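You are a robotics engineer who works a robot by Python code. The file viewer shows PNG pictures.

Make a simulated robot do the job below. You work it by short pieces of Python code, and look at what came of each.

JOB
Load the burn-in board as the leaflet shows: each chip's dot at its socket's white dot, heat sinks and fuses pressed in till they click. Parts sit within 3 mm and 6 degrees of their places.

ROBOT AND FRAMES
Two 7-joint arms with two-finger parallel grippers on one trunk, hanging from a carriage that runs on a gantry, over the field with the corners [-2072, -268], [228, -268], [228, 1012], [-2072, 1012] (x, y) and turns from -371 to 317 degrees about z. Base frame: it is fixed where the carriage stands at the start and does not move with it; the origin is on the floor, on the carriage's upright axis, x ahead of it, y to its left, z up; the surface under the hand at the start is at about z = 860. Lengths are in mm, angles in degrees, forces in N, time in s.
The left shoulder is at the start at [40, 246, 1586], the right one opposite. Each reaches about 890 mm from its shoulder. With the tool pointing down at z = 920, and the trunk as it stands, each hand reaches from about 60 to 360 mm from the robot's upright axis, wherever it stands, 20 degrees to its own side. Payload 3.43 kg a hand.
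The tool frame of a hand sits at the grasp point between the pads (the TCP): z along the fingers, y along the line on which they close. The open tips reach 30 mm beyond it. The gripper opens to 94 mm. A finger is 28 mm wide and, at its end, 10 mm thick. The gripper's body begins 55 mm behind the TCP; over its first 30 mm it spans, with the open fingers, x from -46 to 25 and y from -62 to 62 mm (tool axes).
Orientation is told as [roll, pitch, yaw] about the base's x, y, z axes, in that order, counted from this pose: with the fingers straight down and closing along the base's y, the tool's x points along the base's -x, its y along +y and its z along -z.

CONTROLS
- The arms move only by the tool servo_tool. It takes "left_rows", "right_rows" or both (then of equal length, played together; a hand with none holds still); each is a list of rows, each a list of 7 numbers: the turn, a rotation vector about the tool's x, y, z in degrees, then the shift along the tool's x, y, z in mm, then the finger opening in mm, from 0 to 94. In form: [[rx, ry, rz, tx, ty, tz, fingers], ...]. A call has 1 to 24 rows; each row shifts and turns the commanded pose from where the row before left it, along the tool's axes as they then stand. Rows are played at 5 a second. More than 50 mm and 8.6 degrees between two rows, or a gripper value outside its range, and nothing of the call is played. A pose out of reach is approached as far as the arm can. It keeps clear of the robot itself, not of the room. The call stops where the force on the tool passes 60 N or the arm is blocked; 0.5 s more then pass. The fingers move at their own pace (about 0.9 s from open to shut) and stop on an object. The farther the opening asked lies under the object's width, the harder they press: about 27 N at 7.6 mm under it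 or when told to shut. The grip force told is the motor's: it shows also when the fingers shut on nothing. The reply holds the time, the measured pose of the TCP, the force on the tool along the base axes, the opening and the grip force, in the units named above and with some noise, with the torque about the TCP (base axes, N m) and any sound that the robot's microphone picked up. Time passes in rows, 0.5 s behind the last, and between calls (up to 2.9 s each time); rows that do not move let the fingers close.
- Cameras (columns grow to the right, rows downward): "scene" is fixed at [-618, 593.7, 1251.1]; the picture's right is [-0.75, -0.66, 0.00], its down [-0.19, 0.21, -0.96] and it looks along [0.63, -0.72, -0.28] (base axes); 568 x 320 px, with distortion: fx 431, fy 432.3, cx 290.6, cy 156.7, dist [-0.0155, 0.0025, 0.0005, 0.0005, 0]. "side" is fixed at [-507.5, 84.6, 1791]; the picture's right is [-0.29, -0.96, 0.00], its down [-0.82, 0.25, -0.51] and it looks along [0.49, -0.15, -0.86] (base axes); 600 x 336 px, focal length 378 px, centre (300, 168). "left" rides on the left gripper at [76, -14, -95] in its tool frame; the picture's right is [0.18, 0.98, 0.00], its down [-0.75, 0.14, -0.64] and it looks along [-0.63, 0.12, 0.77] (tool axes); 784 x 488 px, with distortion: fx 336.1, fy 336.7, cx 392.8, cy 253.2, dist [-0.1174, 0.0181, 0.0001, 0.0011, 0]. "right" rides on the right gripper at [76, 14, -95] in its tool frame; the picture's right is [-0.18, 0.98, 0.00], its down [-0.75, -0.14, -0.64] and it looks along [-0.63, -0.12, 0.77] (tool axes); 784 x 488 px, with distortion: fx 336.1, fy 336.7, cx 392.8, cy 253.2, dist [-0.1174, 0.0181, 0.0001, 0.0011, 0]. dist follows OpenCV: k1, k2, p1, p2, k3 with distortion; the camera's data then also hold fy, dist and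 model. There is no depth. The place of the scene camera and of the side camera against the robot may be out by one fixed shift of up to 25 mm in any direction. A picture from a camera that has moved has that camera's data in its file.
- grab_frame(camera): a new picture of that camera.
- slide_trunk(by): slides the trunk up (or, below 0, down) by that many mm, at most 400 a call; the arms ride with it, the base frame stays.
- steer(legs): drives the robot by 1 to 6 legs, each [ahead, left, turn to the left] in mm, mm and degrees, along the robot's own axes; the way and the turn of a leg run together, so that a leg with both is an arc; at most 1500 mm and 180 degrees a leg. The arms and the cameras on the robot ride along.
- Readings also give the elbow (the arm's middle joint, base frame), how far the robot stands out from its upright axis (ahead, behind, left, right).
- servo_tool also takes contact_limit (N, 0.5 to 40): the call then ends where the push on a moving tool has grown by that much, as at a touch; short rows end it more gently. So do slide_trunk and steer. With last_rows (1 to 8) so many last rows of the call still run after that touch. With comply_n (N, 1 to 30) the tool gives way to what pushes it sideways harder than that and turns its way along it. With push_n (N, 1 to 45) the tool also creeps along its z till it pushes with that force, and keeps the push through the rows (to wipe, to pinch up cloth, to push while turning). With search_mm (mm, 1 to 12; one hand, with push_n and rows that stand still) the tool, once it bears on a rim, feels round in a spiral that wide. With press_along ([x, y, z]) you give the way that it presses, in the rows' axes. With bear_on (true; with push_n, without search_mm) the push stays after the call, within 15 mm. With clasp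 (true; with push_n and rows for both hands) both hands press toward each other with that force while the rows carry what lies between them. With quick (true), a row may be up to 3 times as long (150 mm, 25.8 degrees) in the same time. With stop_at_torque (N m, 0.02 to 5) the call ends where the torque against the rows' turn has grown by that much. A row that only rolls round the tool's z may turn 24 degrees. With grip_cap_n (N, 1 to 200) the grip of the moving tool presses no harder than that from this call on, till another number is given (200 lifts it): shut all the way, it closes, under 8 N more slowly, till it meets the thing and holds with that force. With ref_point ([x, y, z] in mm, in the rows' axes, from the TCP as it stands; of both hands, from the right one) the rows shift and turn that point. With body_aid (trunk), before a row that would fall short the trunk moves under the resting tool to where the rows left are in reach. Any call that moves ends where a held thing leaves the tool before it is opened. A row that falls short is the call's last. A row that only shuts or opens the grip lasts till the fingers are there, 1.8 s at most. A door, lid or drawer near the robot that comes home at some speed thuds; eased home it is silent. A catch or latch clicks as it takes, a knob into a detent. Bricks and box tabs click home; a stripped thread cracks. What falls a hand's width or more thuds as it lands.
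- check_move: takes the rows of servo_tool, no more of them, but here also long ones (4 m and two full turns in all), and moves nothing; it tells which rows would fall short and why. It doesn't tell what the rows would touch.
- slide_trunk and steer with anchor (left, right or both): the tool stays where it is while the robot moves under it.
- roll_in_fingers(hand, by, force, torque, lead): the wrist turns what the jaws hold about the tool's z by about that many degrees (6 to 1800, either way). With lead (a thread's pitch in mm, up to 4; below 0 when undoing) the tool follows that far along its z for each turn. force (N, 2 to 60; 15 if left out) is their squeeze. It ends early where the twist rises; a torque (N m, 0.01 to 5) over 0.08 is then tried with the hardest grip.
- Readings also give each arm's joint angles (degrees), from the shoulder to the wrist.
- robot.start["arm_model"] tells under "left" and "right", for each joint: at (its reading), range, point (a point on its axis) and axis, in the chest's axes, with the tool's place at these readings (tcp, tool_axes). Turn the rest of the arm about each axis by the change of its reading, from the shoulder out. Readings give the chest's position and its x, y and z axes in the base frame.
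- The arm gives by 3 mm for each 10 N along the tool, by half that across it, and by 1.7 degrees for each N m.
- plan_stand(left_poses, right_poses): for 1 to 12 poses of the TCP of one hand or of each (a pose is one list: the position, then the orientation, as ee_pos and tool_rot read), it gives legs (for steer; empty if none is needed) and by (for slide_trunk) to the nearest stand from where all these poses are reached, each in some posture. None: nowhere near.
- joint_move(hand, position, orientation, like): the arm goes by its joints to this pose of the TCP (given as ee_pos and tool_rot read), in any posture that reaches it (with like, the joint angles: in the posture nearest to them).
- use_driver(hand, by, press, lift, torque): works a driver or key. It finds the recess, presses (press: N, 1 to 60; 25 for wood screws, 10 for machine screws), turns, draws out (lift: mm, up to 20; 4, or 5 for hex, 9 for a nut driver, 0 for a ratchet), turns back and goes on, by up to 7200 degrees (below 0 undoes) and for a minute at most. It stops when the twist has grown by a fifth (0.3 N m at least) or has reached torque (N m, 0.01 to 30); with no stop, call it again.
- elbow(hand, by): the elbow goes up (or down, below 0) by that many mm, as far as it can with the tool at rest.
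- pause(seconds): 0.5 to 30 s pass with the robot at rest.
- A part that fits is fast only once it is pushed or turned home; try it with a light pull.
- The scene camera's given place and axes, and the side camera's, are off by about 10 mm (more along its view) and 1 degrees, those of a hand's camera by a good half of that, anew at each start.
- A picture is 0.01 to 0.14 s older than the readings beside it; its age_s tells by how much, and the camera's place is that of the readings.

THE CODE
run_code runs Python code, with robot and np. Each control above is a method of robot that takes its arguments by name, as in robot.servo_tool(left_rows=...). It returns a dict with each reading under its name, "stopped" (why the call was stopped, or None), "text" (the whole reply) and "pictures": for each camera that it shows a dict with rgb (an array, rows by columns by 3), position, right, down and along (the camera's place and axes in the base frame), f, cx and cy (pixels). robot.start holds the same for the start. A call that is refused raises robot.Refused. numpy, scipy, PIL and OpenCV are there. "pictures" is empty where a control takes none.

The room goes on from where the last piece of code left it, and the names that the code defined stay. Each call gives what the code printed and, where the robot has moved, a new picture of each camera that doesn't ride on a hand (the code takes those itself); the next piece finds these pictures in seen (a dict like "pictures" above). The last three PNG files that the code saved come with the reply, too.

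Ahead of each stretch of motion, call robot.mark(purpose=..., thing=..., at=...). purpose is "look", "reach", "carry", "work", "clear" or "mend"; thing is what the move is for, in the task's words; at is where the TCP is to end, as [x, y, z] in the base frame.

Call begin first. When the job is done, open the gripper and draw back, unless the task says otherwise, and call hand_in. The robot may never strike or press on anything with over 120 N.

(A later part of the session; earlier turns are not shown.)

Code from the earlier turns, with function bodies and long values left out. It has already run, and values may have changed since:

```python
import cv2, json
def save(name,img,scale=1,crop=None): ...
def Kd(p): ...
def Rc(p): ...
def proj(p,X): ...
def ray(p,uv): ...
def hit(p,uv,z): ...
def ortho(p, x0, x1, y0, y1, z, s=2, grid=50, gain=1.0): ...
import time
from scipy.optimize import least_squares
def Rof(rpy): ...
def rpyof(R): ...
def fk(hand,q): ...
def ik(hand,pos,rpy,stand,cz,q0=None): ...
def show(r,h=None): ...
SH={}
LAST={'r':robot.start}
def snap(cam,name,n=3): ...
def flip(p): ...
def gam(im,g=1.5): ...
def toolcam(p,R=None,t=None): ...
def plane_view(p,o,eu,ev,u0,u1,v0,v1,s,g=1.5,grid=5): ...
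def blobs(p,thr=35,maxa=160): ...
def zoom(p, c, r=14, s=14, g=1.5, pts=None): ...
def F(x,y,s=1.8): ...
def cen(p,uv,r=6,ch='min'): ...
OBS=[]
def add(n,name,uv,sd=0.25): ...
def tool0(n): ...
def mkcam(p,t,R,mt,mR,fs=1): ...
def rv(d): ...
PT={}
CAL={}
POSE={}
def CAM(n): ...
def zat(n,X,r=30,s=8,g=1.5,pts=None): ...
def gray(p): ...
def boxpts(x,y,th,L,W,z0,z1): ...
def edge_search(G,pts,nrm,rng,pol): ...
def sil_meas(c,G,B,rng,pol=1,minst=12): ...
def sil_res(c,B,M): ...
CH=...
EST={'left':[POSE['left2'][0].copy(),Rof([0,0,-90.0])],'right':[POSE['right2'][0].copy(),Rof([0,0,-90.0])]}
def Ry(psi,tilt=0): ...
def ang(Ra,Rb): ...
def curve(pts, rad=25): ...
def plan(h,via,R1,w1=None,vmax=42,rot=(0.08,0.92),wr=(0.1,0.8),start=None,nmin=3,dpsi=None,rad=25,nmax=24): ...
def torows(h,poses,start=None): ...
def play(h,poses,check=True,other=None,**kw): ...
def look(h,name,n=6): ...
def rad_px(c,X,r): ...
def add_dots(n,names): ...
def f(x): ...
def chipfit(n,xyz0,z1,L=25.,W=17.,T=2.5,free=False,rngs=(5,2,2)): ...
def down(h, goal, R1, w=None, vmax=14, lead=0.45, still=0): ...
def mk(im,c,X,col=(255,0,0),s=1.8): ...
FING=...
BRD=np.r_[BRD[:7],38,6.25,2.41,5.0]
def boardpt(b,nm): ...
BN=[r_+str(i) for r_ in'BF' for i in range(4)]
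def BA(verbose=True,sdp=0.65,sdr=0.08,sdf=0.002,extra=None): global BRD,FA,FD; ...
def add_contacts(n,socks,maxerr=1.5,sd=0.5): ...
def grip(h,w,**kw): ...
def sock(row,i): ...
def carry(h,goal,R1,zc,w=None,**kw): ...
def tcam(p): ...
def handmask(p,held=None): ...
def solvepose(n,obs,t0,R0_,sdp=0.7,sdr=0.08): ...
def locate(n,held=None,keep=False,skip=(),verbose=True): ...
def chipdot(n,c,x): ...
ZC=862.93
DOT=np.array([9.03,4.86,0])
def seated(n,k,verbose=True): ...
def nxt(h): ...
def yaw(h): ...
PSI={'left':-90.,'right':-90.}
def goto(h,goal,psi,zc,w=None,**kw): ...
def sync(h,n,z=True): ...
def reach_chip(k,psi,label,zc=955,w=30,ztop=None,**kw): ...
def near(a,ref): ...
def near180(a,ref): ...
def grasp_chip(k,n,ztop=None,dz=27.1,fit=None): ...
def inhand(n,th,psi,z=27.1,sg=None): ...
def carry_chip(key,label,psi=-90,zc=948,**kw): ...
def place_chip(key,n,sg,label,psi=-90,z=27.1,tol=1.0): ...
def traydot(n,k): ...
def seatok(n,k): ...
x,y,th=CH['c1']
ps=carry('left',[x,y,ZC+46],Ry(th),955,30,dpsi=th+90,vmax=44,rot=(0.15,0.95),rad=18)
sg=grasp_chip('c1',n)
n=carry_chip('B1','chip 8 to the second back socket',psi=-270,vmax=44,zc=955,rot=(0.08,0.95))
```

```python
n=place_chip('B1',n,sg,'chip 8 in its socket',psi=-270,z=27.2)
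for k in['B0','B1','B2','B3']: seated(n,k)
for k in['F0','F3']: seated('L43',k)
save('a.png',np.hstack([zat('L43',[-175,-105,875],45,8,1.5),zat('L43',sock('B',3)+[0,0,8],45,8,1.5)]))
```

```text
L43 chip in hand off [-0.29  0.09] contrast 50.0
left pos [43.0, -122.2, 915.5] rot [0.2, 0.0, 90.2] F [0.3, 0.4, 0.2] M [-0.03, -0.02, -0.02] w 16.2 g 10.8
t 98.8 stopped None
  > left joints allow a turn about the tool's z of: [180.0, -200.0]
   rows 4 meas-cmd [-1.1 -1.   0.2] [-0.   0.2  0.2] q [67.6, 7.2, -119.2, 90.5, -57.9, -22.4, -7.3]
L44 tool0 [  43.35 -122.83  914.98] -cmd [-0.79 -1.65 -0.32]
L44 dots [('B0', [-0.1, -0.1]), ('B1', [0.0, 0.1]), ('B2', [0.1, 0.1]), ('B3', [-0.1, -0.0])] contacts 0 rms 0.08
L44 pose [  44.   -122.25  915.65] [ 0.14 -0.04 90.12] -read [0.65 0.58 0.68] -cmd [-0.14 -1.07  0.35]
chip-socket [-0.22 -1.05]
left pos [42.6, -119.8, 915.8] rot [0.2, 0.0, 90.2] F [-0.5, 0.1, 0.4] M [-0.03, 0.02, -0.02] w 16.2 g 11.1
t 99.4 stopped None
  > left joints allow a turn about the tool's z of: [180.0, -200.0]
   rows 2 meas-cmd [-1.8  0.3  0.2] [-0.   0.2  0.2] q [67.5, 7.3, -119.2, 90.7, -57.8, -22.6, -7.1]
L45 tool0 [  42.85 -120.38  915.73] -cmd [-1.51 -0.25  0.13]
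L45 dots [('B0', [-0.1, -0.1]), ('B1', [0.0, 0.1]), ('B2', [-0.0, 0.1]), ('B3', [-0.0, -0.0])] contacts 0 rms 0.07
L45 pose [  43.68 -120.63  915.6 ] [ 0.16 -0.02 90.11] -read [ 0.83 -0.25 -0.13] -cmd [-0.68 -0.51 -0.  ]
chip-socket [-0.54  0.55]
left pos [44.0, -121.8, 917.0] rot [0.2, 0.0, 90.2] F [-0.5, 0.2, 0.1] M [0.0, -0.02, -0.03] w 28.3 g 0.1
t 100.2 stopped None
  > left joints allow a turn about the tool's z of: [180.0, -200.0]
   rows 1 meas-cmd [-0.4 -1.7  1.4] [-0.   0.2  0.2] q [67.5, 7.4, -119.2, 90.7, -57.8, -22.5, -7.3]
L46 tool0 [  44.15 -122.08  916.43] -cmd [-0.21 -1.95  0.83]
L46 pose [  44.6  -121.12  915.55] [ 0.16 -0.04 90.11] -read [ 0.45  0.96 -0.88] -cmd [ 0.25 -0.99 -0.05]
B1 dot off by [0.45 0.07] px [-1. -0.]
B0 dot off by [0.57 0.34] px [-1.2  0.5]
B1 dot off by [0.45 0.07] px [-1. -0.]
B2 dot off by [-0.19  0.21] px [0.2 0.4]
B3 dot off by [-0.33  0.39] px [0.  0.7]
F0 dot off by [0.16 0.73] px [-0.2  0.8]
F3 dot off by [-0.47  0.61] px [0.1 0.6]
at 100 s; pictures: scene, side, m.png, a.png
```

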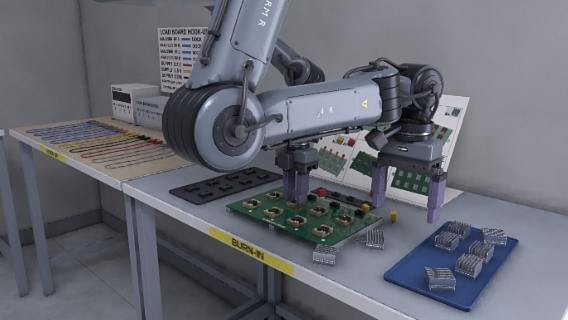

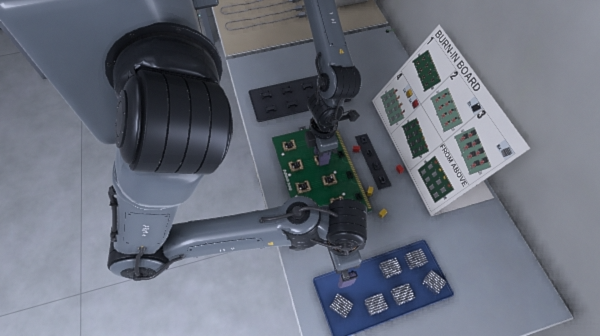

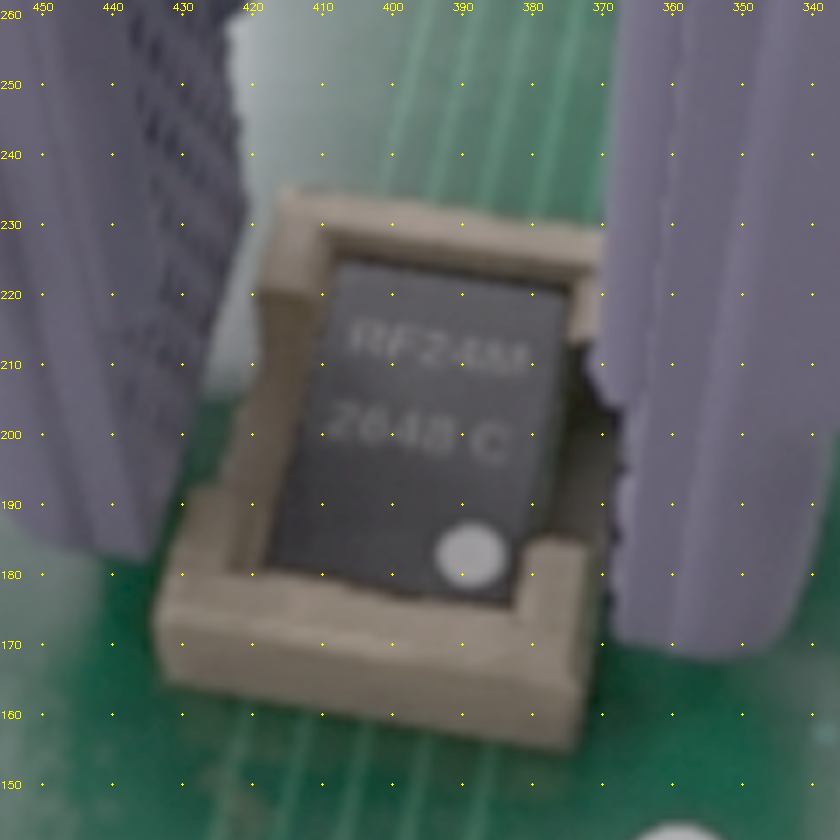

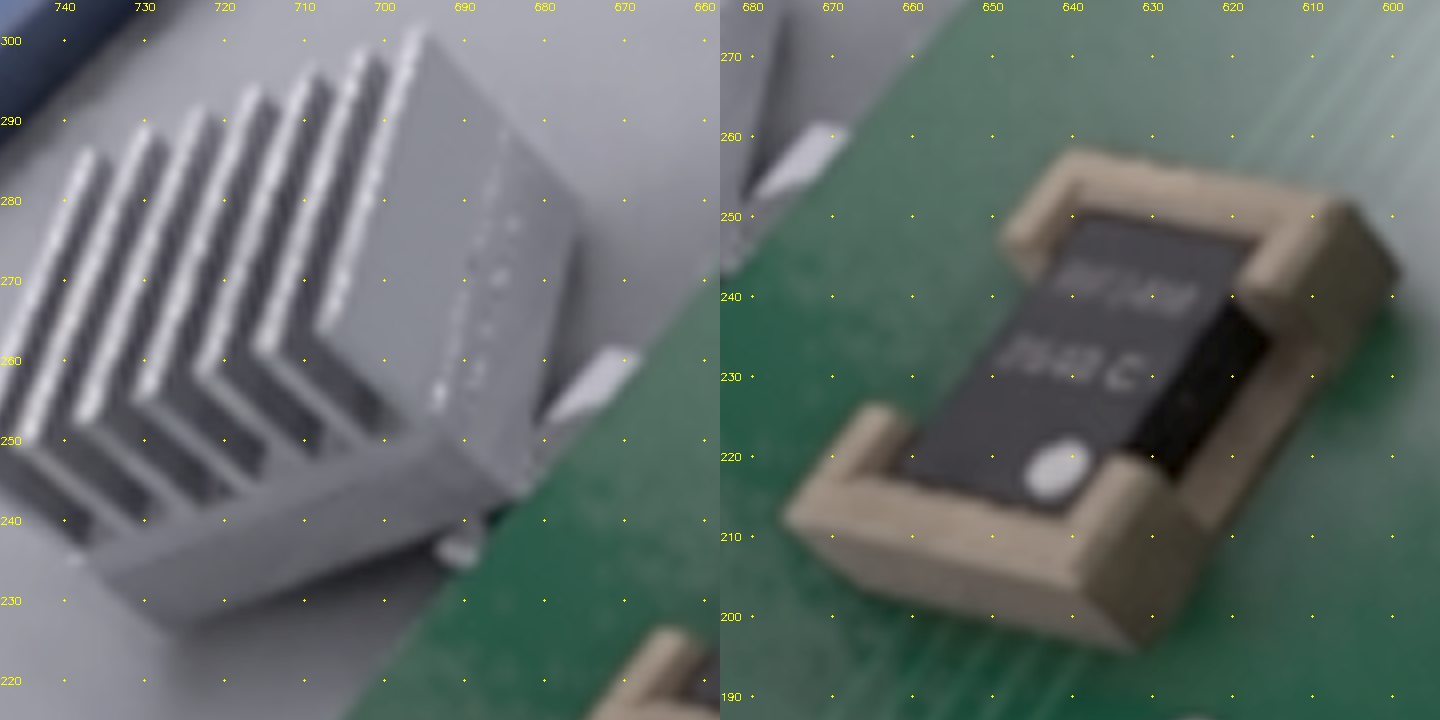

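```python
c=CAM('L43')
bt=hit(c,[(675.5,278),(682.5,243),(726.5,226)],860); print(bt,np.linalg.norm(np.diff(bt,axis=0),axis=1))
for z in(882,884,886,888): print(z,hit(c,[(695.5,301.5),(707.5,264),(745,249.5),(736.5,286)],z)[:,:2].ravel())
save('a.png',np.hstack([ortho(CAM('right1'),-400,-100,-320,60,885,2.5,grid=20,gain=1.3),ortho(CAM('left1'),-400,-100,-320,60,885,2.5,grid=20,gain=1.3)]))
save('b.png',np.hstack([ortho(CAM('right2'),-400,-100,-320,60,885,2.5,grid=20,gain=1.3),ortho(CAM('L28'),-400,-100,-320,60,885,2.5,grid=20,gain=1.3)]))
save('c.png',gam(flip(SH['L28']),1.3),1.8)
```

```text
[[-187.55  -75.2   860.  ]
 [-166.99 -106.56  860.  ]
 [-192.09 -126.86  860.  ]] [37.5  32.28]
882 [-192.64  -72.64 -171.55 -106.67 -191.3  -123.11 -216.13  -92.69]
884 [-189.27  -74.32 -168.45 -107.9  -187.95 -124.12 -212.44  -94.1 ]
886 [-185.9   -76.   -165.36 -109.13 -184.59 -125.13 -208.76  -95.52]
888 [-182.52  -77.68 -162.27 -110.36 -181.24 -126.15 -205.08  -96.93]
at 100 s; pictures: a.png, b.png, c.png
```

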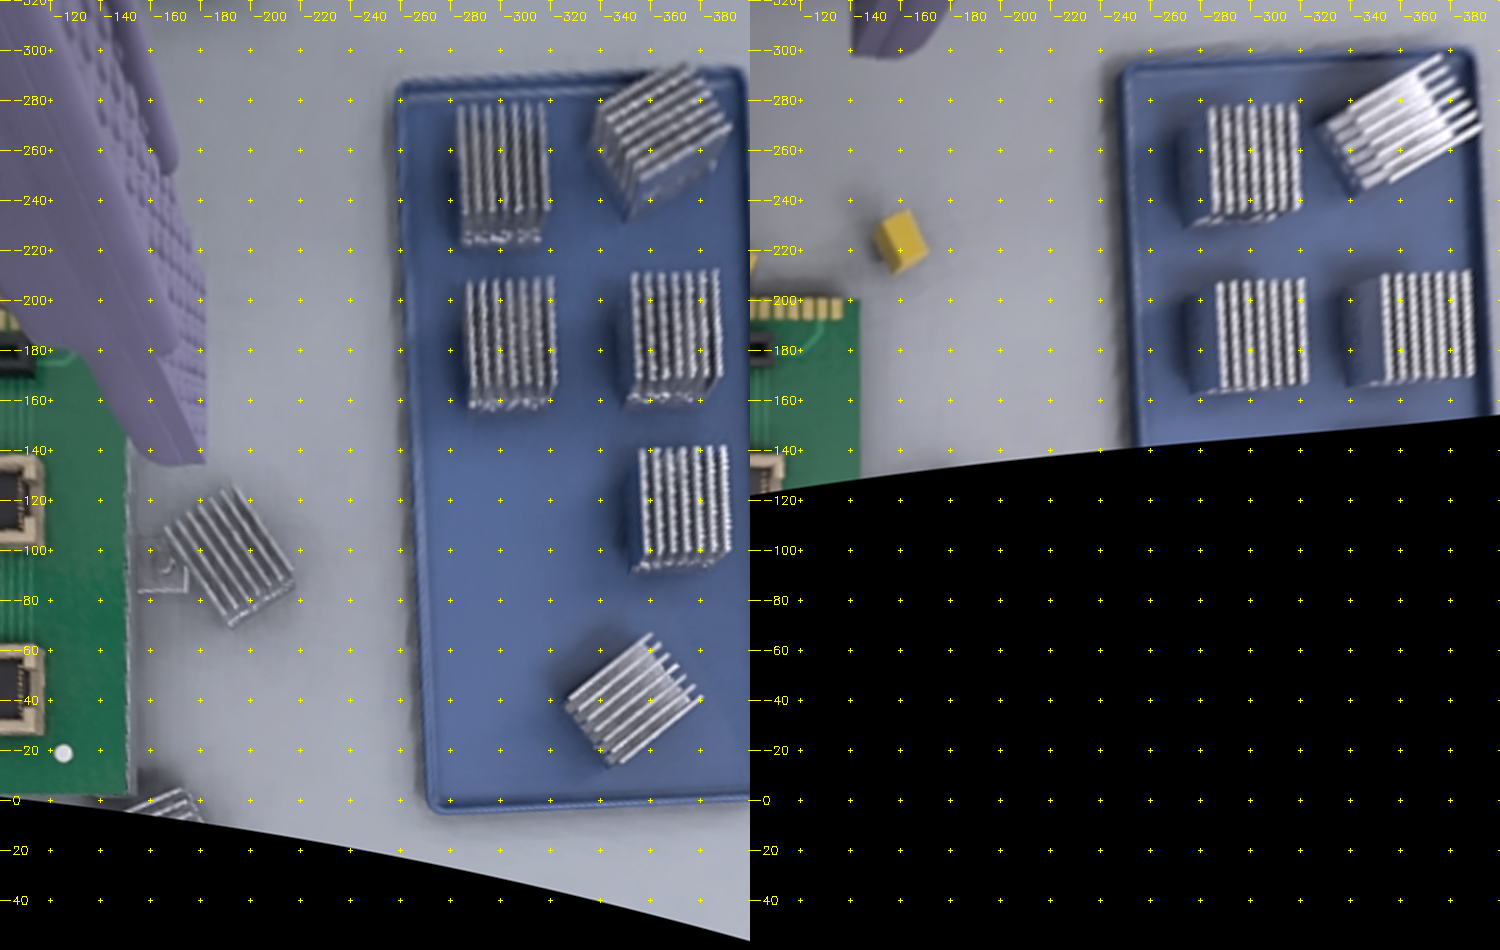

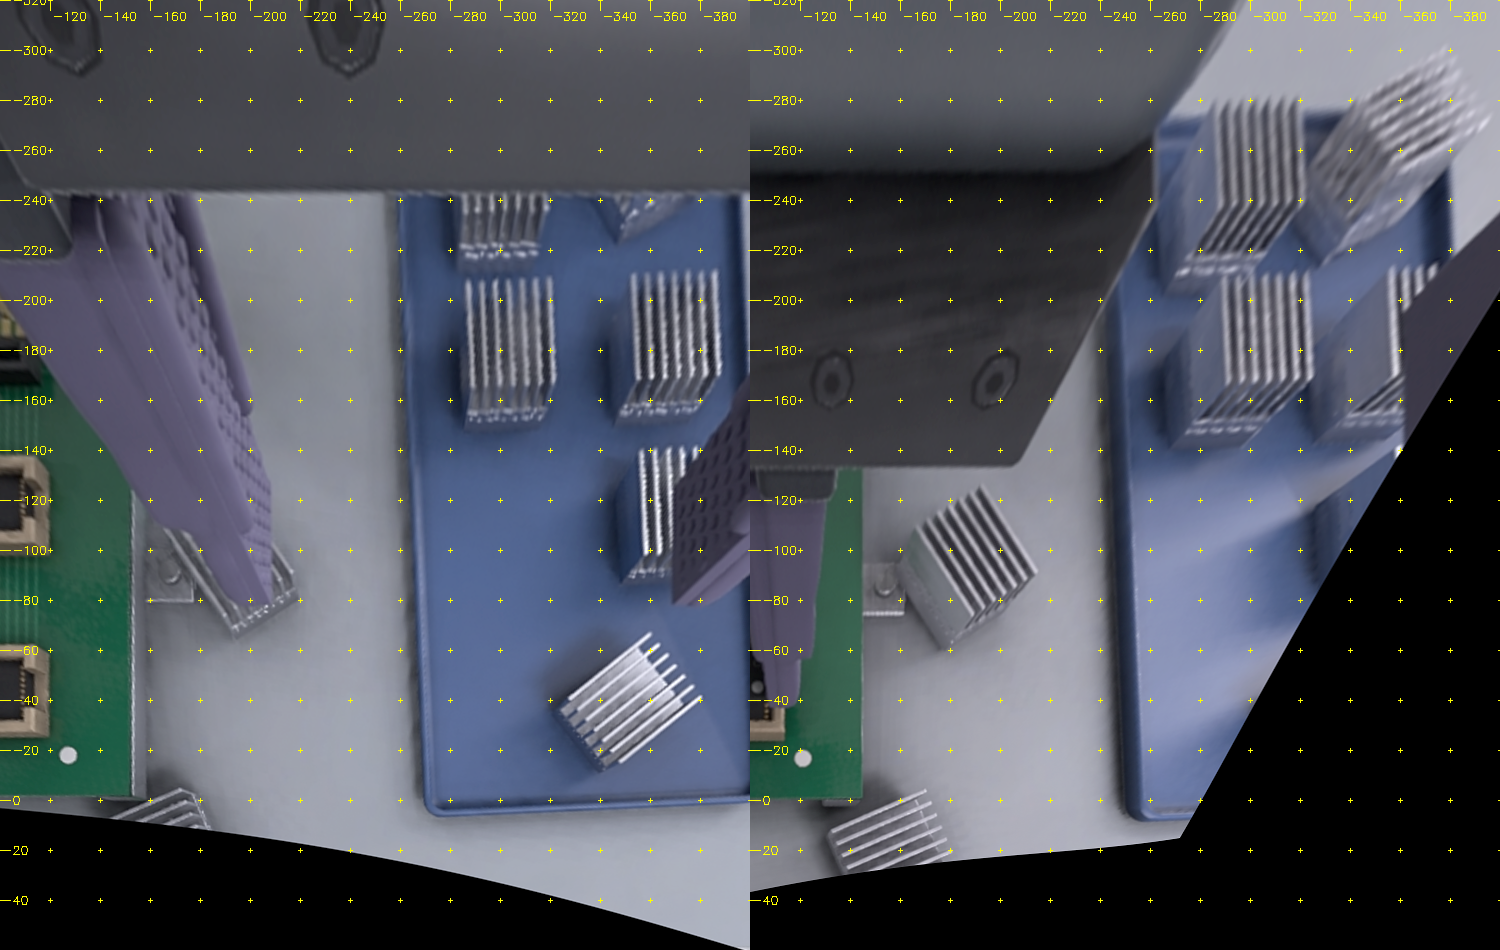

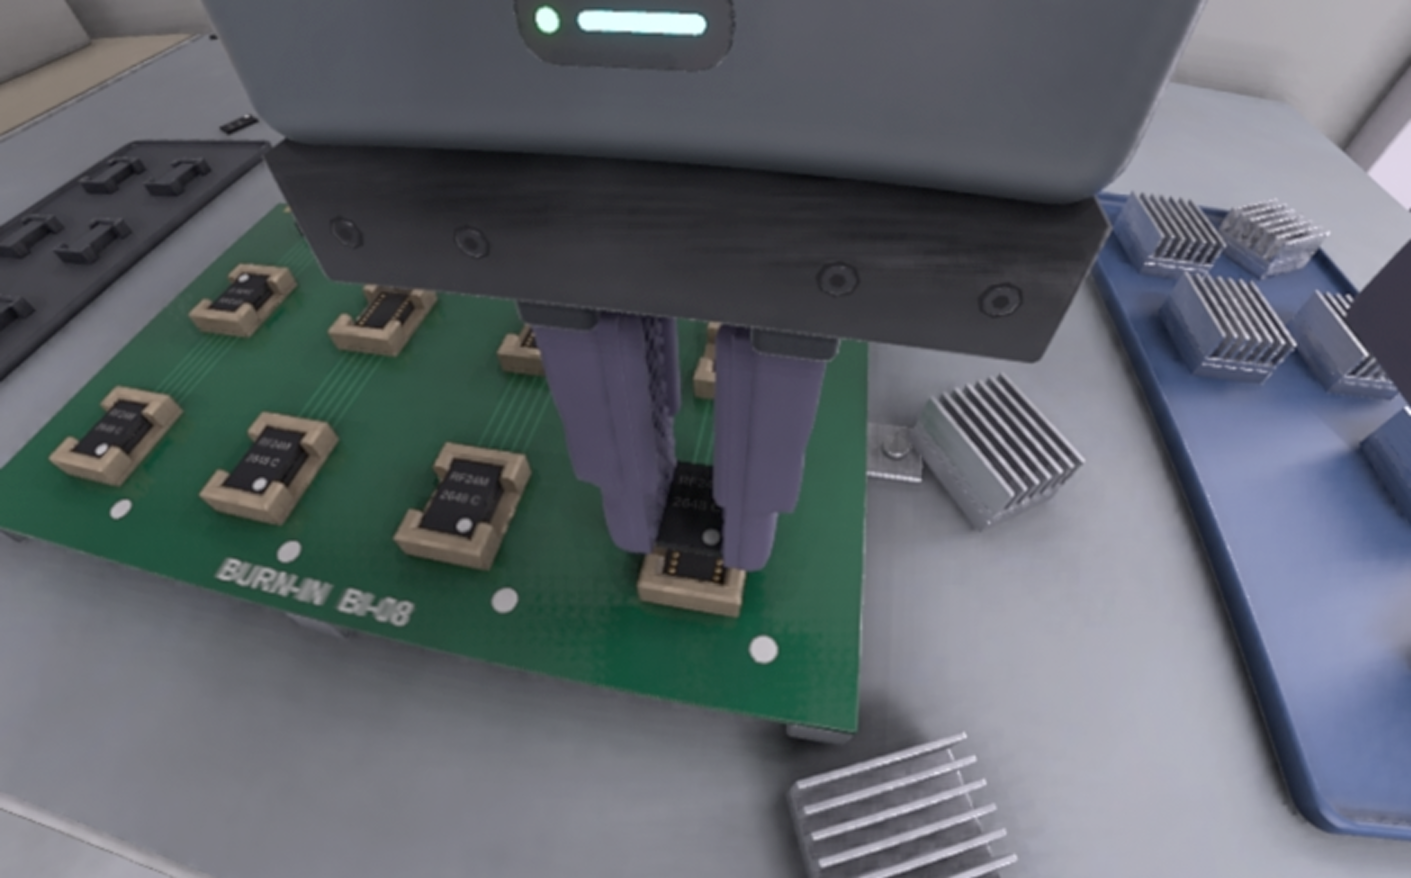

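```python
sync('left',n); EST['left'][1]=Ry(-270)
sync('right','right2'); EST['right'][1]=Ry(-90)
HS={'s1':[-189.5,-100,-58,884.5],'s2':[-158,19,-157,884.5],'s3':[-353,-41,-142,886.5],'s4':[-374,-120,-88,886.5],'s5':[-370,-190,-88,886.5],'s6':[-304,-187,-88,886.5],'s7':[-301,-256,-88,886.5],'s8':[-365,-270,-148,886.5]}
x,y,th,zt=HS['s1']
pl=carry('left',[400,-40,1000],Ry(-270),1000,60,vmax=44,rad=25)
pr=plan('right',[[x,y,975],[x,y,zt+30+14]],Ry(th),46,nmin=len(pl),rad=20)
print(len(pl),len(pr))
robot.mark(purpose='reach',thing='heat sink 1 (the left hand draws back meanwhile)',at=[x,y,zt+20])
r=play('right',pr,other=pl); PSI['right']=th; show(r,'left'); print(r['left_elbow'])
n=nxt('right'); look('right',n); locate(n,keep=True)
save('m.png',gam(flip(SH[n]),1.3),1.8)
save('n.png',zat(n,[x,y,zt],75,6,1.2))
```

```text
13 13
right pos [-189.6, -101.0, 927.8] rot [0.0, 0.2, -58.2] F [-1.4, 0.1, 0.2] M [0.0, 0.02, -0.01] w 46.2 g 0.1
t 103.3 stopped None
  > left joints allow a turn about the tool's z of: [120.0, -220.0]
  > right joints allow a turn about the tool's z of: [250.0, -200.0]
   rows 13 meas-cmd [-0.1 -1.  -0.7] [ 0.17  0.11 -0.2 ] q [-22.5, 2.6, -6.1, 113.3, 1.0, -90.8, -26.1]
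left pos [398.5, -40.1, 1001.0] rot [0.3, 0.0, 90.2] F [-0.6, -0.6, -0.4] M [-0.01, 0.0, -0.02] w 60.2 g 0.1
t 103.3 stopped None
  > left joints allow a turn about the tool's z of: [120.0, -220.0]
  > right joints allow a turn about the tool's z of: [250.0, -200.0]
[605.9, 80.9, 1433.6]
R3 tool0 [-189.35 -100.44  928.17] -cmd [ 0.15 -0.44 -0.33]
R3 dots [('F2', [-0.0, 0.0]), ('F3', [0.0, -0.1])] contacts 0 rms 0.03
R3 pose [-189.5   -99.75  928.1 ] [  0.     0.21 -58.26] -read [-0.15  0.69 -0.07] -cmd [ 0.    0.25 -0.4 ]
at 103 s; pictures: scene, side, m.png, n.png
```

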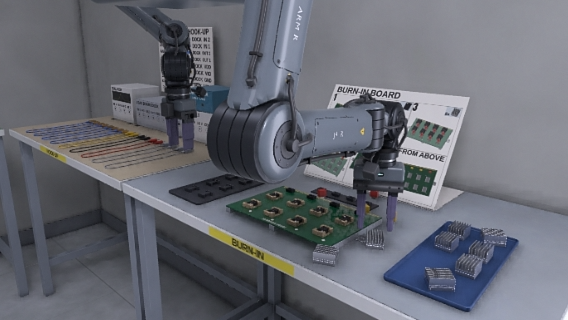

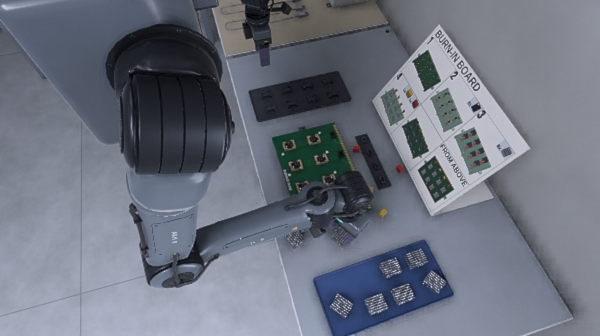

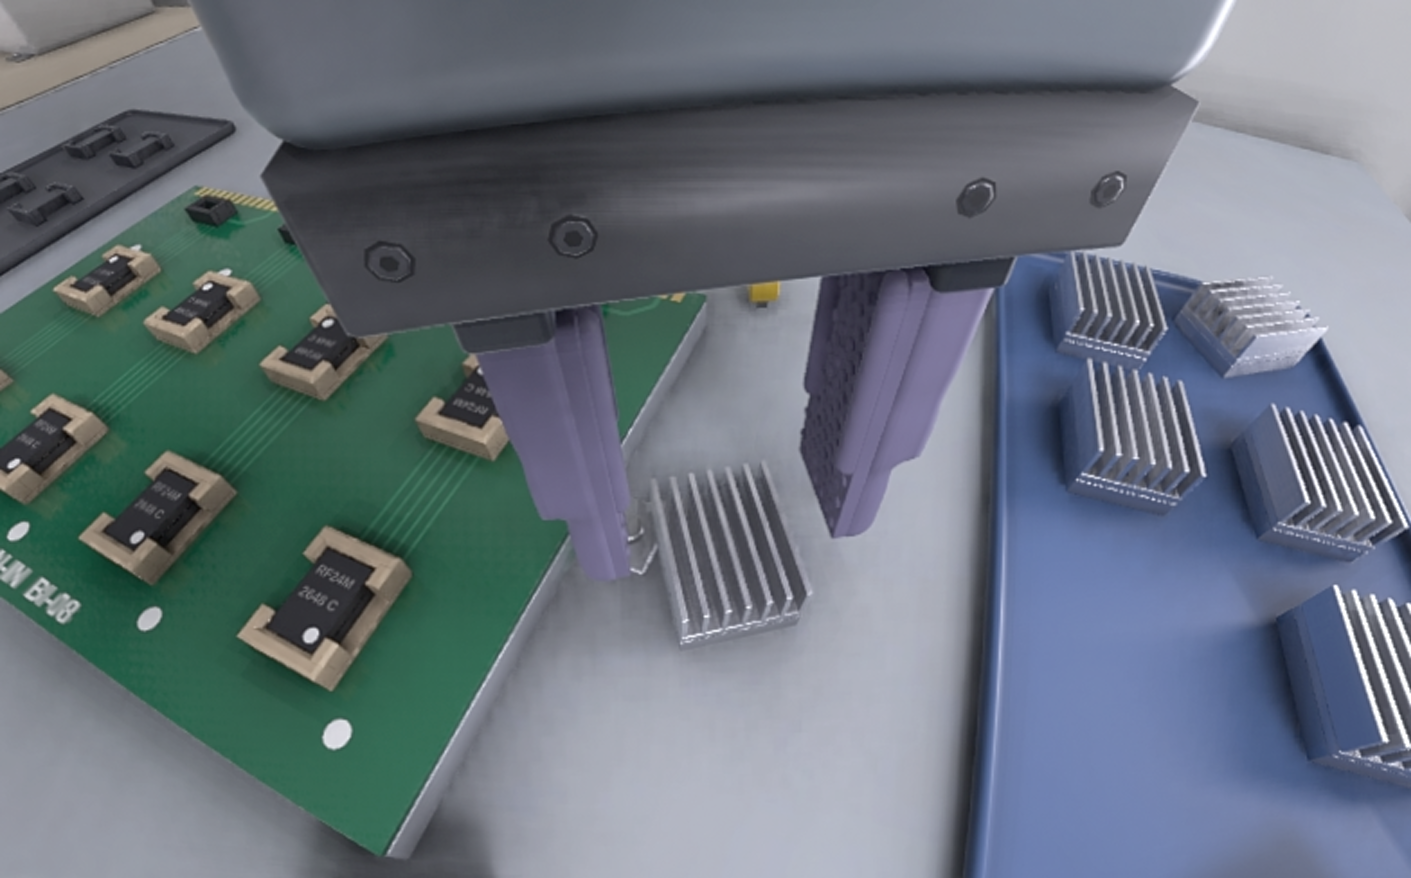

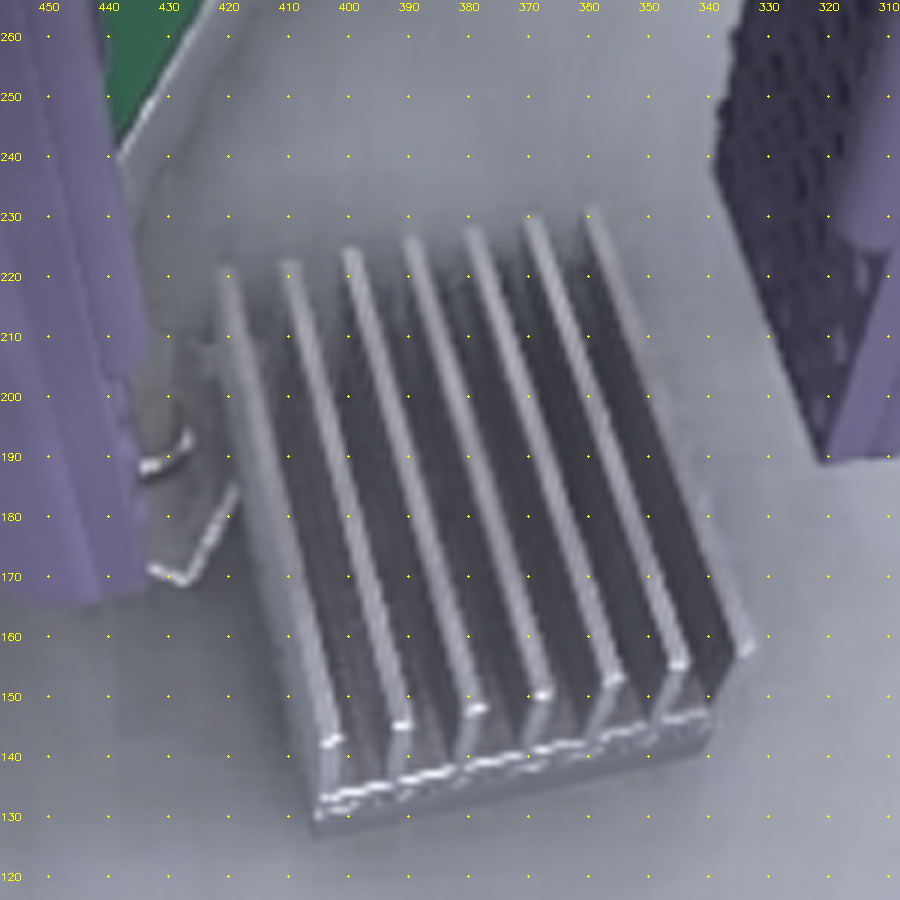

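```python
FING['right']+=[(1,1,433.6,167.6,.6,46.2),(1,-1,321.3,188.5,.4,46.2),(-1,-1,339.5,238,1.0,46.2)]
FING['right']=[f if not(f[0]==-1 and f[1]==1) else f[:4]+(4.0,)+f[5:] for f in FING['right']]
for k in BN:
    PT['d'+k]=sock(k[0],int(k[1]))+[0,0,7.8]+rv([0,0,-90 if k[0]=='B' else 90])@DOT
for n_,L in{'L43':['dB0','dB2','dB3','dF0'],'L28':['dF0','dF1','dF2'],'R3':['dF3','dF2','dF1']}.items(): add_dots(n_,L)
for n_,k in{'L10':'B0','L15':'F0','L20':'F1','L25':'F2','L30':'F3','L35':'B3','L40':'B2','L46':'B1'}.items():
    PT['d'+k]=hit(CAM(n_),seated(n_,k),PT['d'+k][2])
add_dots('R3',['F1'])
for k,uv in (('dB1',F(207,286)),('dB0',F(113,259))): add('R3',k,cen(SH['R3'],uv,3),0.4)
add_dots('L46',['dB1','dB0','dB2','dB3','B0','B1','B2','B3']); add_dots('L8',[]); add_dots('L18',['dB0','dF0'])
t0=time.time(); BA(); print(time.time()-t0)
```

```text
dB0 [-1.3  0.9]; dB2 [0.3 0.8]; dB3 [0.5 1. ]; dF0 [-0.4  1.2]; 
dF0 [0.9 0.6]; dF1 [1.1 0.8]; dF2 [0.2 1. ]; 
dF3 [0.6 1. ]; dF2 [0.9 0.7]; dF1 [1.5 0.7]; 
B0 dot off by [ 0.36 -0.28] px [0.6 0.6]
F0 dot off by [ 0.02 -0.05] px [0.  0.1]
F1 dot off by [ 0.21 -0.06] px [0.4 0.2]
F2 dot off by [-0.06 -0.19] px [-0.2  0.4]
F3 dot off by [ 0.03 -0.29] px [-0.   0.6]
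B3 dot off by [ 0.24 -0.23] px [0.4 0.5]
B2 dot off by [ 0.22 -0.35] px [0.3 0.7]
B1 dot off by [0.45 0.07] px [-1. -0.]
F1 [ 0.1 -0.1]; 
dB1 [-0. -0.]; dB0 [-0.4  2.2]; dB2 [0.4 2. ]; dB3 [0.3 1.9]; B0 [-0.  0.]; B1 [-0.1 -0.1]; B2 [ 0.1 -0. ]; B3 [0.1 0.1]; 

dB0 [-0.5  7.4]; dF0 [0.7 0.2]; 
cost 85.83673431178167 n 973
L [ 3.35 -3.01 -9.46  0.23 -0.31 -0.05 -0.09] sd [0.31 0.15 0.42 0.03 0.05 0.05 0.12]
R [ 0.83  4.6  -1.88  0.28  0.1  -0.36  0.01] sd [0.41 0.26 0.43 0.09 0.1  0.06 0.17]
a,delta [13.5   0.93] board [  7.86 -83.16 875.42   0.01  72.07  21.5   62.96  37.98   6.19   2.39   5.37] sd [0.17 0.21 0.41 0.05 0.06 0.04 0.06 0.05 0.02 0.01 0.05]
L11 [ 0.29  0.41  0.04 -0.02 -0.08 -0.03] [ 0.35 -0.12  0.48]
L13 [ 0.26 -0.64  0.13 -0.01 -0.03 -0.03] [-0.95 -0.14  0.63]
L16 [-0.2  -0.2   0.23 -0.01  0.01 -0.01] [-0.36  0.96  0.11]
L18 [ 0.29 -0.18 -0.99  0.08  0.01 -0.  ] [-0.31  0.35  0.34]
L21 [-0.52  0.29 -0.2   0.01  0.   -0.03] [ 0.53 -0.07 -0.62]
L23 [-1.01 -0.82  0.08 -0.    0.04  0.02] [-1.06 -0.67 -0.24]
L26 [ 0.25 -0.33  0.48 -0.03  0.01  0.03] [-0.39 -0.62  0.21]
L28 [ 0.15  0.58 -0.16  0.01 -0.01  0.03] [0.15 0.35 0.62]
L3 [-0.16  0.27 -0.31  0.01  0.03  0.06] [ 1.05  0.42 -0.88]
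L31 [ 0.05  0.29 -0.08  0.   -0.   -0.01] [0.75 0.15 2.37]
L33 [-0.12 -0.05  0.4   0.   -0.03  0.01] [ 0.07  0.31 -0.96]
L38 [ 0.55 -0.19 -0.43 -0.03  0.01 -0.03] [0.54 2.89 0.55]
L4 [-0.3  -0.52  0.22 -0.01  0.02  0.07] [-0.92 -0.93  6.05]
L43 [ 1.15  0.31 -0.43 -0.   -0.02  0.02] [0.73 0.18 0.01]
L46 [ 0.27  0.37 -0.44  0.01 -0.03  0.02] [ 0.06 -1.58  0.39]
L5 [ 0.03  0.46 -0.41 -0.01  0.02 -0.16] [-0.88  0.27  1.79]
L8 [-0.65 -0.42  0.32 -0.02 -0.01  0.01] [-0.85 -0.9  -0.84]
L9 [ 0.22 -0.18 -0.35  0.01  0.01 -0.03] [-0.14  0.19  1.61]
R3 [-0.48  0.6   0.05 -0.04 -0.02 -0.01] [-0.33  0.16 -0.28]
left0 [ 0.32  0.61  0.02  0.05 -0.02  0.02] 
left1 [-0.44 -0.26  0.61 -0.02 -0.02 -0.  ] 
left2 [-0.45  0.11  0.54  0.03  0.02  0.01] 
right0 [-0.16 -0.09  0.16 -0.01  0.    0.01] 
right1 [ 0.4   0.3   0.05  0.07  0.01 -0.01] 
right2 [ 0.24 -0.9   0.35 -0.02 -0.01  0.02] 
c1 [ 448.2  -182.24  862.54]
c2 [ 440.52 -111.06  862.56]
c3 [ 305.68 -335.4   862.57]
c4 [ 332.72 -159.    873.68]
c5 [272.94 -19.24 873.7 ]
c6 [ 217.04 -193.72  862.56]
c6b [ 210.2  -206.57  862.56]
c7 [201.06 -45.1  862.56]
c8 [ 148.52 -258.13  862.57]
dB0 [ 119.51 -131.95  888.  ]
dB1 [  49.19 -130.46  884.34]
dB2 [ -23.09 -130.3   884.3 ]
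dB3 [ -95.1  -130.09  884.11]
dF0 [110.92 -36.   884.05]
dF1 [ 39.05 -36.04 884.23]
dF2 [-33.16 -36.19 884.14]
dF3 [-117.01  -35.08  899.47]
[('L11', 'F1-8', [-1.0, -0.6]), ('L18', 'dB0', [-0.8, -0.7]), ('R3', 'dB0', [-0.2, 4.5]), ('left2', 'c3', [-0.2, -0.8]), ('left', 'fing', [-0.5, 1.1]), ('left', 'fing', [0.9, -2.5]), ('right', 'fing', [-0.2, -3.0])]
14.675549507141113
at 103 s; pictures: none, as the robot has not moved
```

```python
OBS[:]=[o for o in OBS if (o[0],o[1]) not in{('L18','dB0'),('R3','dB0')}]
PT['dF3']=hit(CAM('L30'),seated('L30','F3'),884.2); add('L43','dF3',cen(SH['L43'],F(377,291),4),0.4)
PT['dB0']=hit(CAM('L10'),seated('L10','B0'),884.2)
def ex(P_,b,pose):
    z=np.array([P_['d'+k][2] for k in BN]); return (z-z.mean())/0.15
BA(False,extra=ex); print(BRD,CAL['right'][0],[PT['d'+k].round(1).tolist() for k in BN])
CHIPDOTS={'d'+k for k in BN}
ne=[(403,142.3),(391,145),(379,147.7),(367.5,150),(356,152.7),(345,155),(333.5,157.5)]
fe=[(420.5,222),(410,223.3),(399.7,225),(389.5,226.8),(379.3,228.3),(369.3,230),(359.5,231.8)]
def fins(x,y,th,zt,L,p): 
    R=rv([0,0,th]); return np.array([R@[a*L/2,(3-j)*p,0]+[x,y,zt] for a in(-1,1) for j in range(7)])
def f(x):
    A=fins(*x); B=boxpts(x[0],x[1],x[2],x[4],6*x[5]+1.5,859.6,x[3])
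    return np.r_[(proj(CAM('R3'),A)-np.array(ne+fe)).ravel(),(proj(CAM('L43'),A[[0,7,13]])-[(695.5,301),(707.5,264),(745,249.5)]).ravel()]
s=least_squares(f,[-189,-100,-58,884.5,42,5.3]); print(s.x,s.fun.round(1))
SL,SP=s.x[4:6]
print('bottom',(hit(CAM('R3'),[(405,126.5),(340.5,139.5)],859.6)-[*s.x[:2],0])@rv([0,0,s.x[2]]))
```

```text
F3 dot off by [ 0.24 -0.08] px [0.5 0.2]
B0 dot off by [ 0.51 -0.1 ] px [1.  0.3]
[  7.86 -83.15 875.4    0.    72.06  21.47  62.98  37.98   6.19   2.39   5.38] [ 76.65  18.55 -96.99] [[121.0, -130.1, 884.1], [49.1, -130.4, 884.0], [-23.2, -130.2, 884.1], [-95.2, -130.1, 884.1], [111.0, -36.0, 884.1], [39.2, -36.0, 884.1], [-33.1, -36.2, 884.1], [-105.0, -36.3, 884.1]]
[-191.08 -100.86  -56.13  884.34   41.92    5.15] [-0.6 -0.1 -0.2 -0.2  0.3 -0.3  0.4 -0.   0.7 -0.1  0.6  0.2  1.1  0.3 -0.8 -1.6 -0.3 -1.   0.1 -0.8  0.4 -0.7  0.9 -0.3  1.2 -0.1  1.4 -0.1  0.9  1.  -0.4
 -1.5  7.3 -1.4]
bottom [[-19.02  17.07 859.6 ]
 [-20.09 -16.1  859.6 ]]
at 103 s; pictures: none, as the robot has not moved
```

```python
def f(x):
    A=fins(*x)
    return np.r_[(proj(CAM('R3'),A)-np.array(ne+fe)).ravel(),(proj(CAM('L43'),A[[0,7,12]])-[(695.5,301),(707.5,264),(745,249.5)]).ravel()]
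s=least_squares(f,[-189,-100,-58,884.5,42,5.3]); print(s.x,s.fun.round(1)); SL,SP=s.x[4:6]; ZS=s.x[3]
def sample(c,G,X):
    uv=proj(c,X).astype(np.float32); return cv2.remap(G,uv[...,0],uv[...,1],cv2.INTER_CUBIC)
def sinkfit(c,x0,zt,js=range(7),sx=4,sy=2.4,sth=5,flipz=False,verbose=True):
    G=gray(c); js=np.array(list(js)); x=np.array(x0[:3],float)
    def pts(x,a,b):
        ca,sa=np.cos(np.radians(x[2])),np.sin(np.radians(x[2])); A,B=np.meshgrid(a,b)
        return np.stack([x[0]+A*ca-B*sa,x[1]+A*sa+B*ca,np.full_like(A,zt)],-1)
    def comb(x,a):
        b=(3-js)*SP
        on=sample(c,G,pts(x,a,b)); l=sample(c,G,pts(x,a,b+1.5)); r=sample(c,G,pts(x,a,b-1.5))
        return on-(l+r)/2
    a=np.arange(-16,16.1,1.0)
    def mv(x,da,db,dt): ca,sa=np.cos(np.radians(x[2])),np.sin(np.radians(x[2])); return np.array([x[0]+da*ca-db*sa,x[1]+da*sa+db*ca,x[2]+dt])
    for st,rb,rt in((0.4,sy,sth),(0.1,0.5,0.8)):
        best=max(((comb(mv(x,0,db,dt),a).mean(),db,dt) for db in np.arange(-rb,rb+1e-6,st) for dt in np.arange(-rt,rt+1e-6,st*1.5)))
        x=mv(x,0,best[1],best[2])
    aa=np.arange(-SL/2-sx-4,SL/2+sx+4,0.2); Cb=comb(x,aa); pr=np.median(Cb,0)
    on=np.median(sample(c,G,pts(x,aa,(3-js)*SP)),0)
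    d=np.r_[np.zeros(5),pr[:-10]-pr[10:],np.zeros(5)]
    m=np.abs(aa-SL/2)<sx; k=np.argmax(d*m); w=np.clip(d-0.6*d[k],0,None)*(np.abs(aa-aa[k])<1.6); e1=(w*aa).sum()/w.sum()-SL/2
    d2=np.r_[np.zeros(4),on[8:]-on[:-8],np.zeros(4)]; m=np.abs(aa+SL/2)<sx; k2=np.argmax(d2*m); w=np.clip(d2-0.6*d2[k2],0,None)*(np.abs(aa-aa[k2])<1.2); e2=(w*aa).sum()/w.sum()+SL/2
    if verbose: print('fins: contrast %.0f  far end %.2f (%.0f)  near end %.2f (%.0f)'%(best[0],e1,d[k],e2,d2[k2]))
    return x,e1,e2,mv
x,e1,e2,mv=sinkfit(CAM('R3'),HS['s1'],ZS); print(mv(x,e1,0,0),mv(x,e2,0,0))
```

```text
[-191.18 -101.07  -56.43  884.4    42.18    5.28] [ 0.1 -0.1  0.2 -0.2  0.4 -0.3  0.2  0.   0.2 -0.  -0.2  0.3 -0.   0.4 -0.5 -1.1 -0.3 -0.5 -0.2 -0.2 -0.  -0.1  0.1  0.2  0.2  0.4  0.2  0.5  0.6  1.1 -0.3
 -1.7  0.7  0.6]
fins: contrast 79  far end -0.48 (42)  near end -0.72 (113)
[-191.55 -100.72  -55.7 ] [-191.68 -100.52  -55.7 ]
at 103 s; pictures: none, as the robot has not moved
```

```python
def sink_in_hand(n,z,x0=(0,0,180),js=range(1,7),sx=3,**kw):
    # tool frame: the fins' far end lies toward -x
    q=tcam(SH[n]); x,e1,e2,mv=sinkfit(q,x0,z,js=js,sx=sx,**kw); a=mv(x,e1,0,0); b=mv(x,e2,0,0); print(n,'sink in hand far',a,'near',b); return a,b
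x=mv(x,(e1+e2)/2,0,0); HS['s1']=[*x,ZS]
sync('right',n); GD=9
r=play('right',down('right',[x[0],x[1],ZS+30-GD],Ry(x[2]),vmax=8)); PSI['right']=x[2]
n=nxt('right'); look('right',n,4); t,R=locate(n)
a,b=sink_in_hand(n,t[2]-ZS,js=range(7)); assert np.abs(a[:2]).max()<2.5 and r['right_ft_force'][2]<3
r=grip('right',0,grip_cap_n=200)
n=nxt('right'); look('right',n,4); t,R=locate(n); ZIN=t[2]-ZS; print(ZIN)
a,b=sink_in_hand(n,ZIN,js=range(1,6))
q=tcam(SH[n]); save('n.png',zoom(q,proj(q,[0,0,ZIN]),75,6,1.2,proj(q,fins(*a,ZIN,SL,SP))))
```

```text
right pos [-190.9, -101.8, 905.4] rot [0.1, -0.2, -55.5] F [0.2, -0.2, -0.3] M [-0.01, 0.0, 0.0] w 46.2 g 0.0
t 104.6 stopped None
  > right joints allow a turn about the tool's z of: [270.0, -210.0]
   rows 5 meas-cmd [ 0.7 -1.2  0. ] [-0.11 -0.2   0.2 ] q [-22.1, 1.8, -4.9, 109.3, -0.6, -87.1, -28.8]
R4 tool0 [-191.71 -101.13  905.67] -cmd [-0.09 -0.51  0.27]
R4 dots [('F2', [-0.1, 0.0]), ('F3', [-0.0, -0.1]), ('dB0', [0.1, -0.2]), ('dF2', [0.1, -0.0]), ('dF3', [0.0, 0.2])] contacts 0 rms 0.1
R4 pose [-191.67 -101.08  905.61] [  0.07  -0.13 -55.43] -read [ 0.04  0.05 -0.06] -cmd [-0.05 -0.46  0.21]
fins: contrast 65  far end -0.16 (37)  near end -0.76 (78)
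R4 sink in hand far [  0.16   0.4  180.5 ] near [  0.76   0.41 180.5 ]
right pos [-190.9, -101.9, 905.5] rot [0.1, -0.3, -55.5] F [0.1, -0.4, 0.4] M [0.01, 0.0, 0.0] w 33.0 g 27.0
t 105.8 stopped None
  > right joints allow a turn about the tool's z of: [270.0, -210.0]
   rows 1 meas-cmd [ 0.7 -1.3  0.1] [-0.19 -0.25  0.2 ] q [-22.1, 1.8, -4.9, 109.4, -0.6, -87.1, -28.8]
R5 tool0 [-191.66 -101.25  905.79] -cmd [-0.04 -0.63  0.39]
R5 dots [('F2', [-0.0, 0.0]), ('F3', [-0.0, -0.1]), ('dB0', [0.1, -0.2]), ('dF2', [0.1, -0.1]), ('dF3', [0.0, 0.2])] contacts 0 rms 0.09
R5 pose [-191.59 -101.2   905.67] [  0.06  -0.18 -55.44] -read [ 0.07  0.05 -0.12] -cmd [ 0.02 -0.58  0.27]
21.270140976492144
fins: contrast 62  far end -0.06 (31)  near end -0.92 (90)
R5 sink in hand far [  0.06  -0.1  180.5 ] near [  0.92  -0.09 180.5 ]
at 106 s; pictures: scene, side, n.png
```

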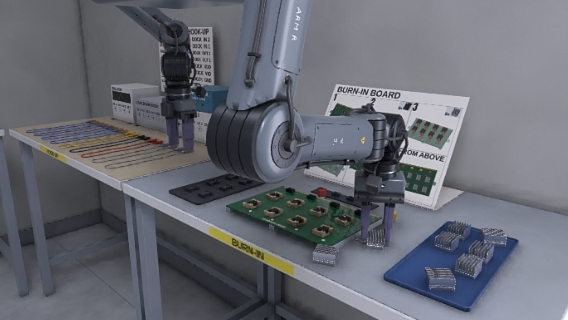

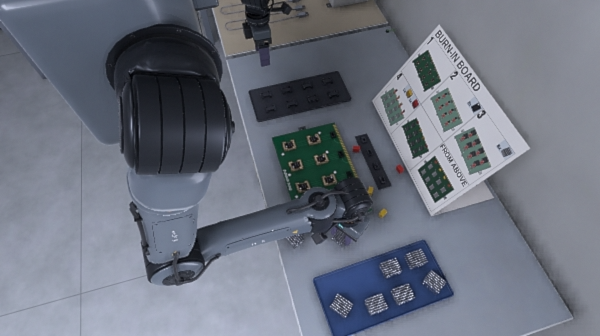

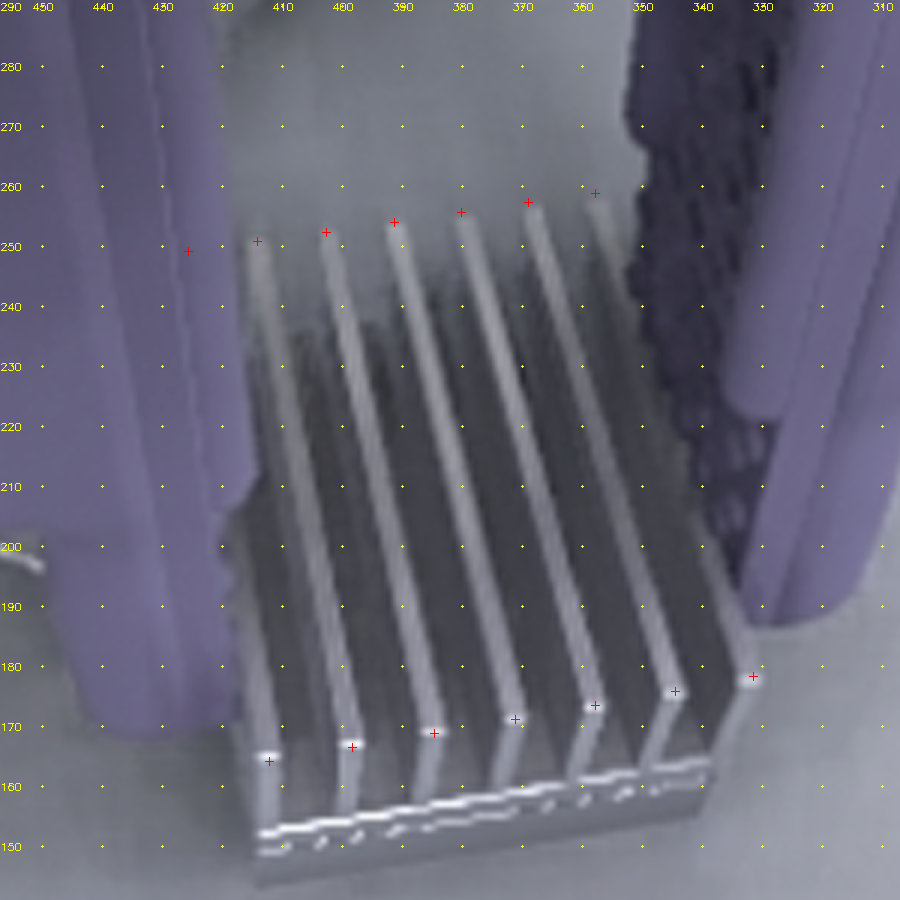

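```python
def sinkbox(z): return boxpts(0,0,0,44,35,z-1,z+26)
def carry_sink(key,label,zin,zc=962,psi=-90,**kw):
    o=sock(key[0],int(key[1])); zh=885.4+zin+24.8+10
    robot.mark(purpose='carry',thing=label,at=[o[0],o[1],zh-18])
    r=goto('right',[o[0],o[1],zh],psi,zc,None,**{**dict(vmax=36,rot=(0.2,0.9),rad=14),**kw}); assert 32<r['right_width']<34.5
    n=nxt('right'); look('right',n); CHIPDOTS.discard('d'+key); locate(n,sinkbox(zin),keep=True)
    a,b=sink_in_hand(n,zin,js=range(1,6)); q=tcam(SH[n])
    save('n.png',zoom(q,proj(q,[8,0,zin+8]),85,5,1.2,proj(q,fins(*a,zin,SL,SP))))
    return n,a,b
n,a,b=carry_sink('B3','heat sink 1 to the back-right socket',ZIN,zc=960,vmax=28)
save('m.png',gam(flip(SH[n]),1.3),1.8)
```

```text
right pos [-99.6, -119.2, 943.3] rot [0.0, -0.3, -89.6] F [0.1, 0.2, -0.6] M [-0.01, -0.01, -0.01] w 33.0 g 26.9
t 107.9 stopped None
  > right joints allow a turn about the tool's z of: [200.0, -230.0]
   rows 9 meas-cmd [0.5 2.  1.8] [-0.3 -0.   0.4] q [-13.1, 8.2, -27.0, 109.9, 14.4, -94.3, 13.4]
R6 tool0 [ -99.38 -119.85  943.05] -cmd [0.75 1.31 1.58]
R6 dots [('B2', [-0.1, 0.0]), ('dB1', [-0.1, 0.1]), ('dB2', [0.1, -0.1])] contacts 0 rms 0.08
R6 pose [ -99.79 -120.44  942.96] [ -0.01  -0.31 -89.65] -read [-0.41 -0.59 -0.09] -cmd [0.34 0.72 1.49]
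fins: contrast 72  far end -0.01 (130)  near end -0.36 (91)
R6 sink in hand far [  0.01  -0.4  180.05] near [  0.36  -0.4  180.05]
at 108 s; pictures: scene, side, n.png, m.png
```

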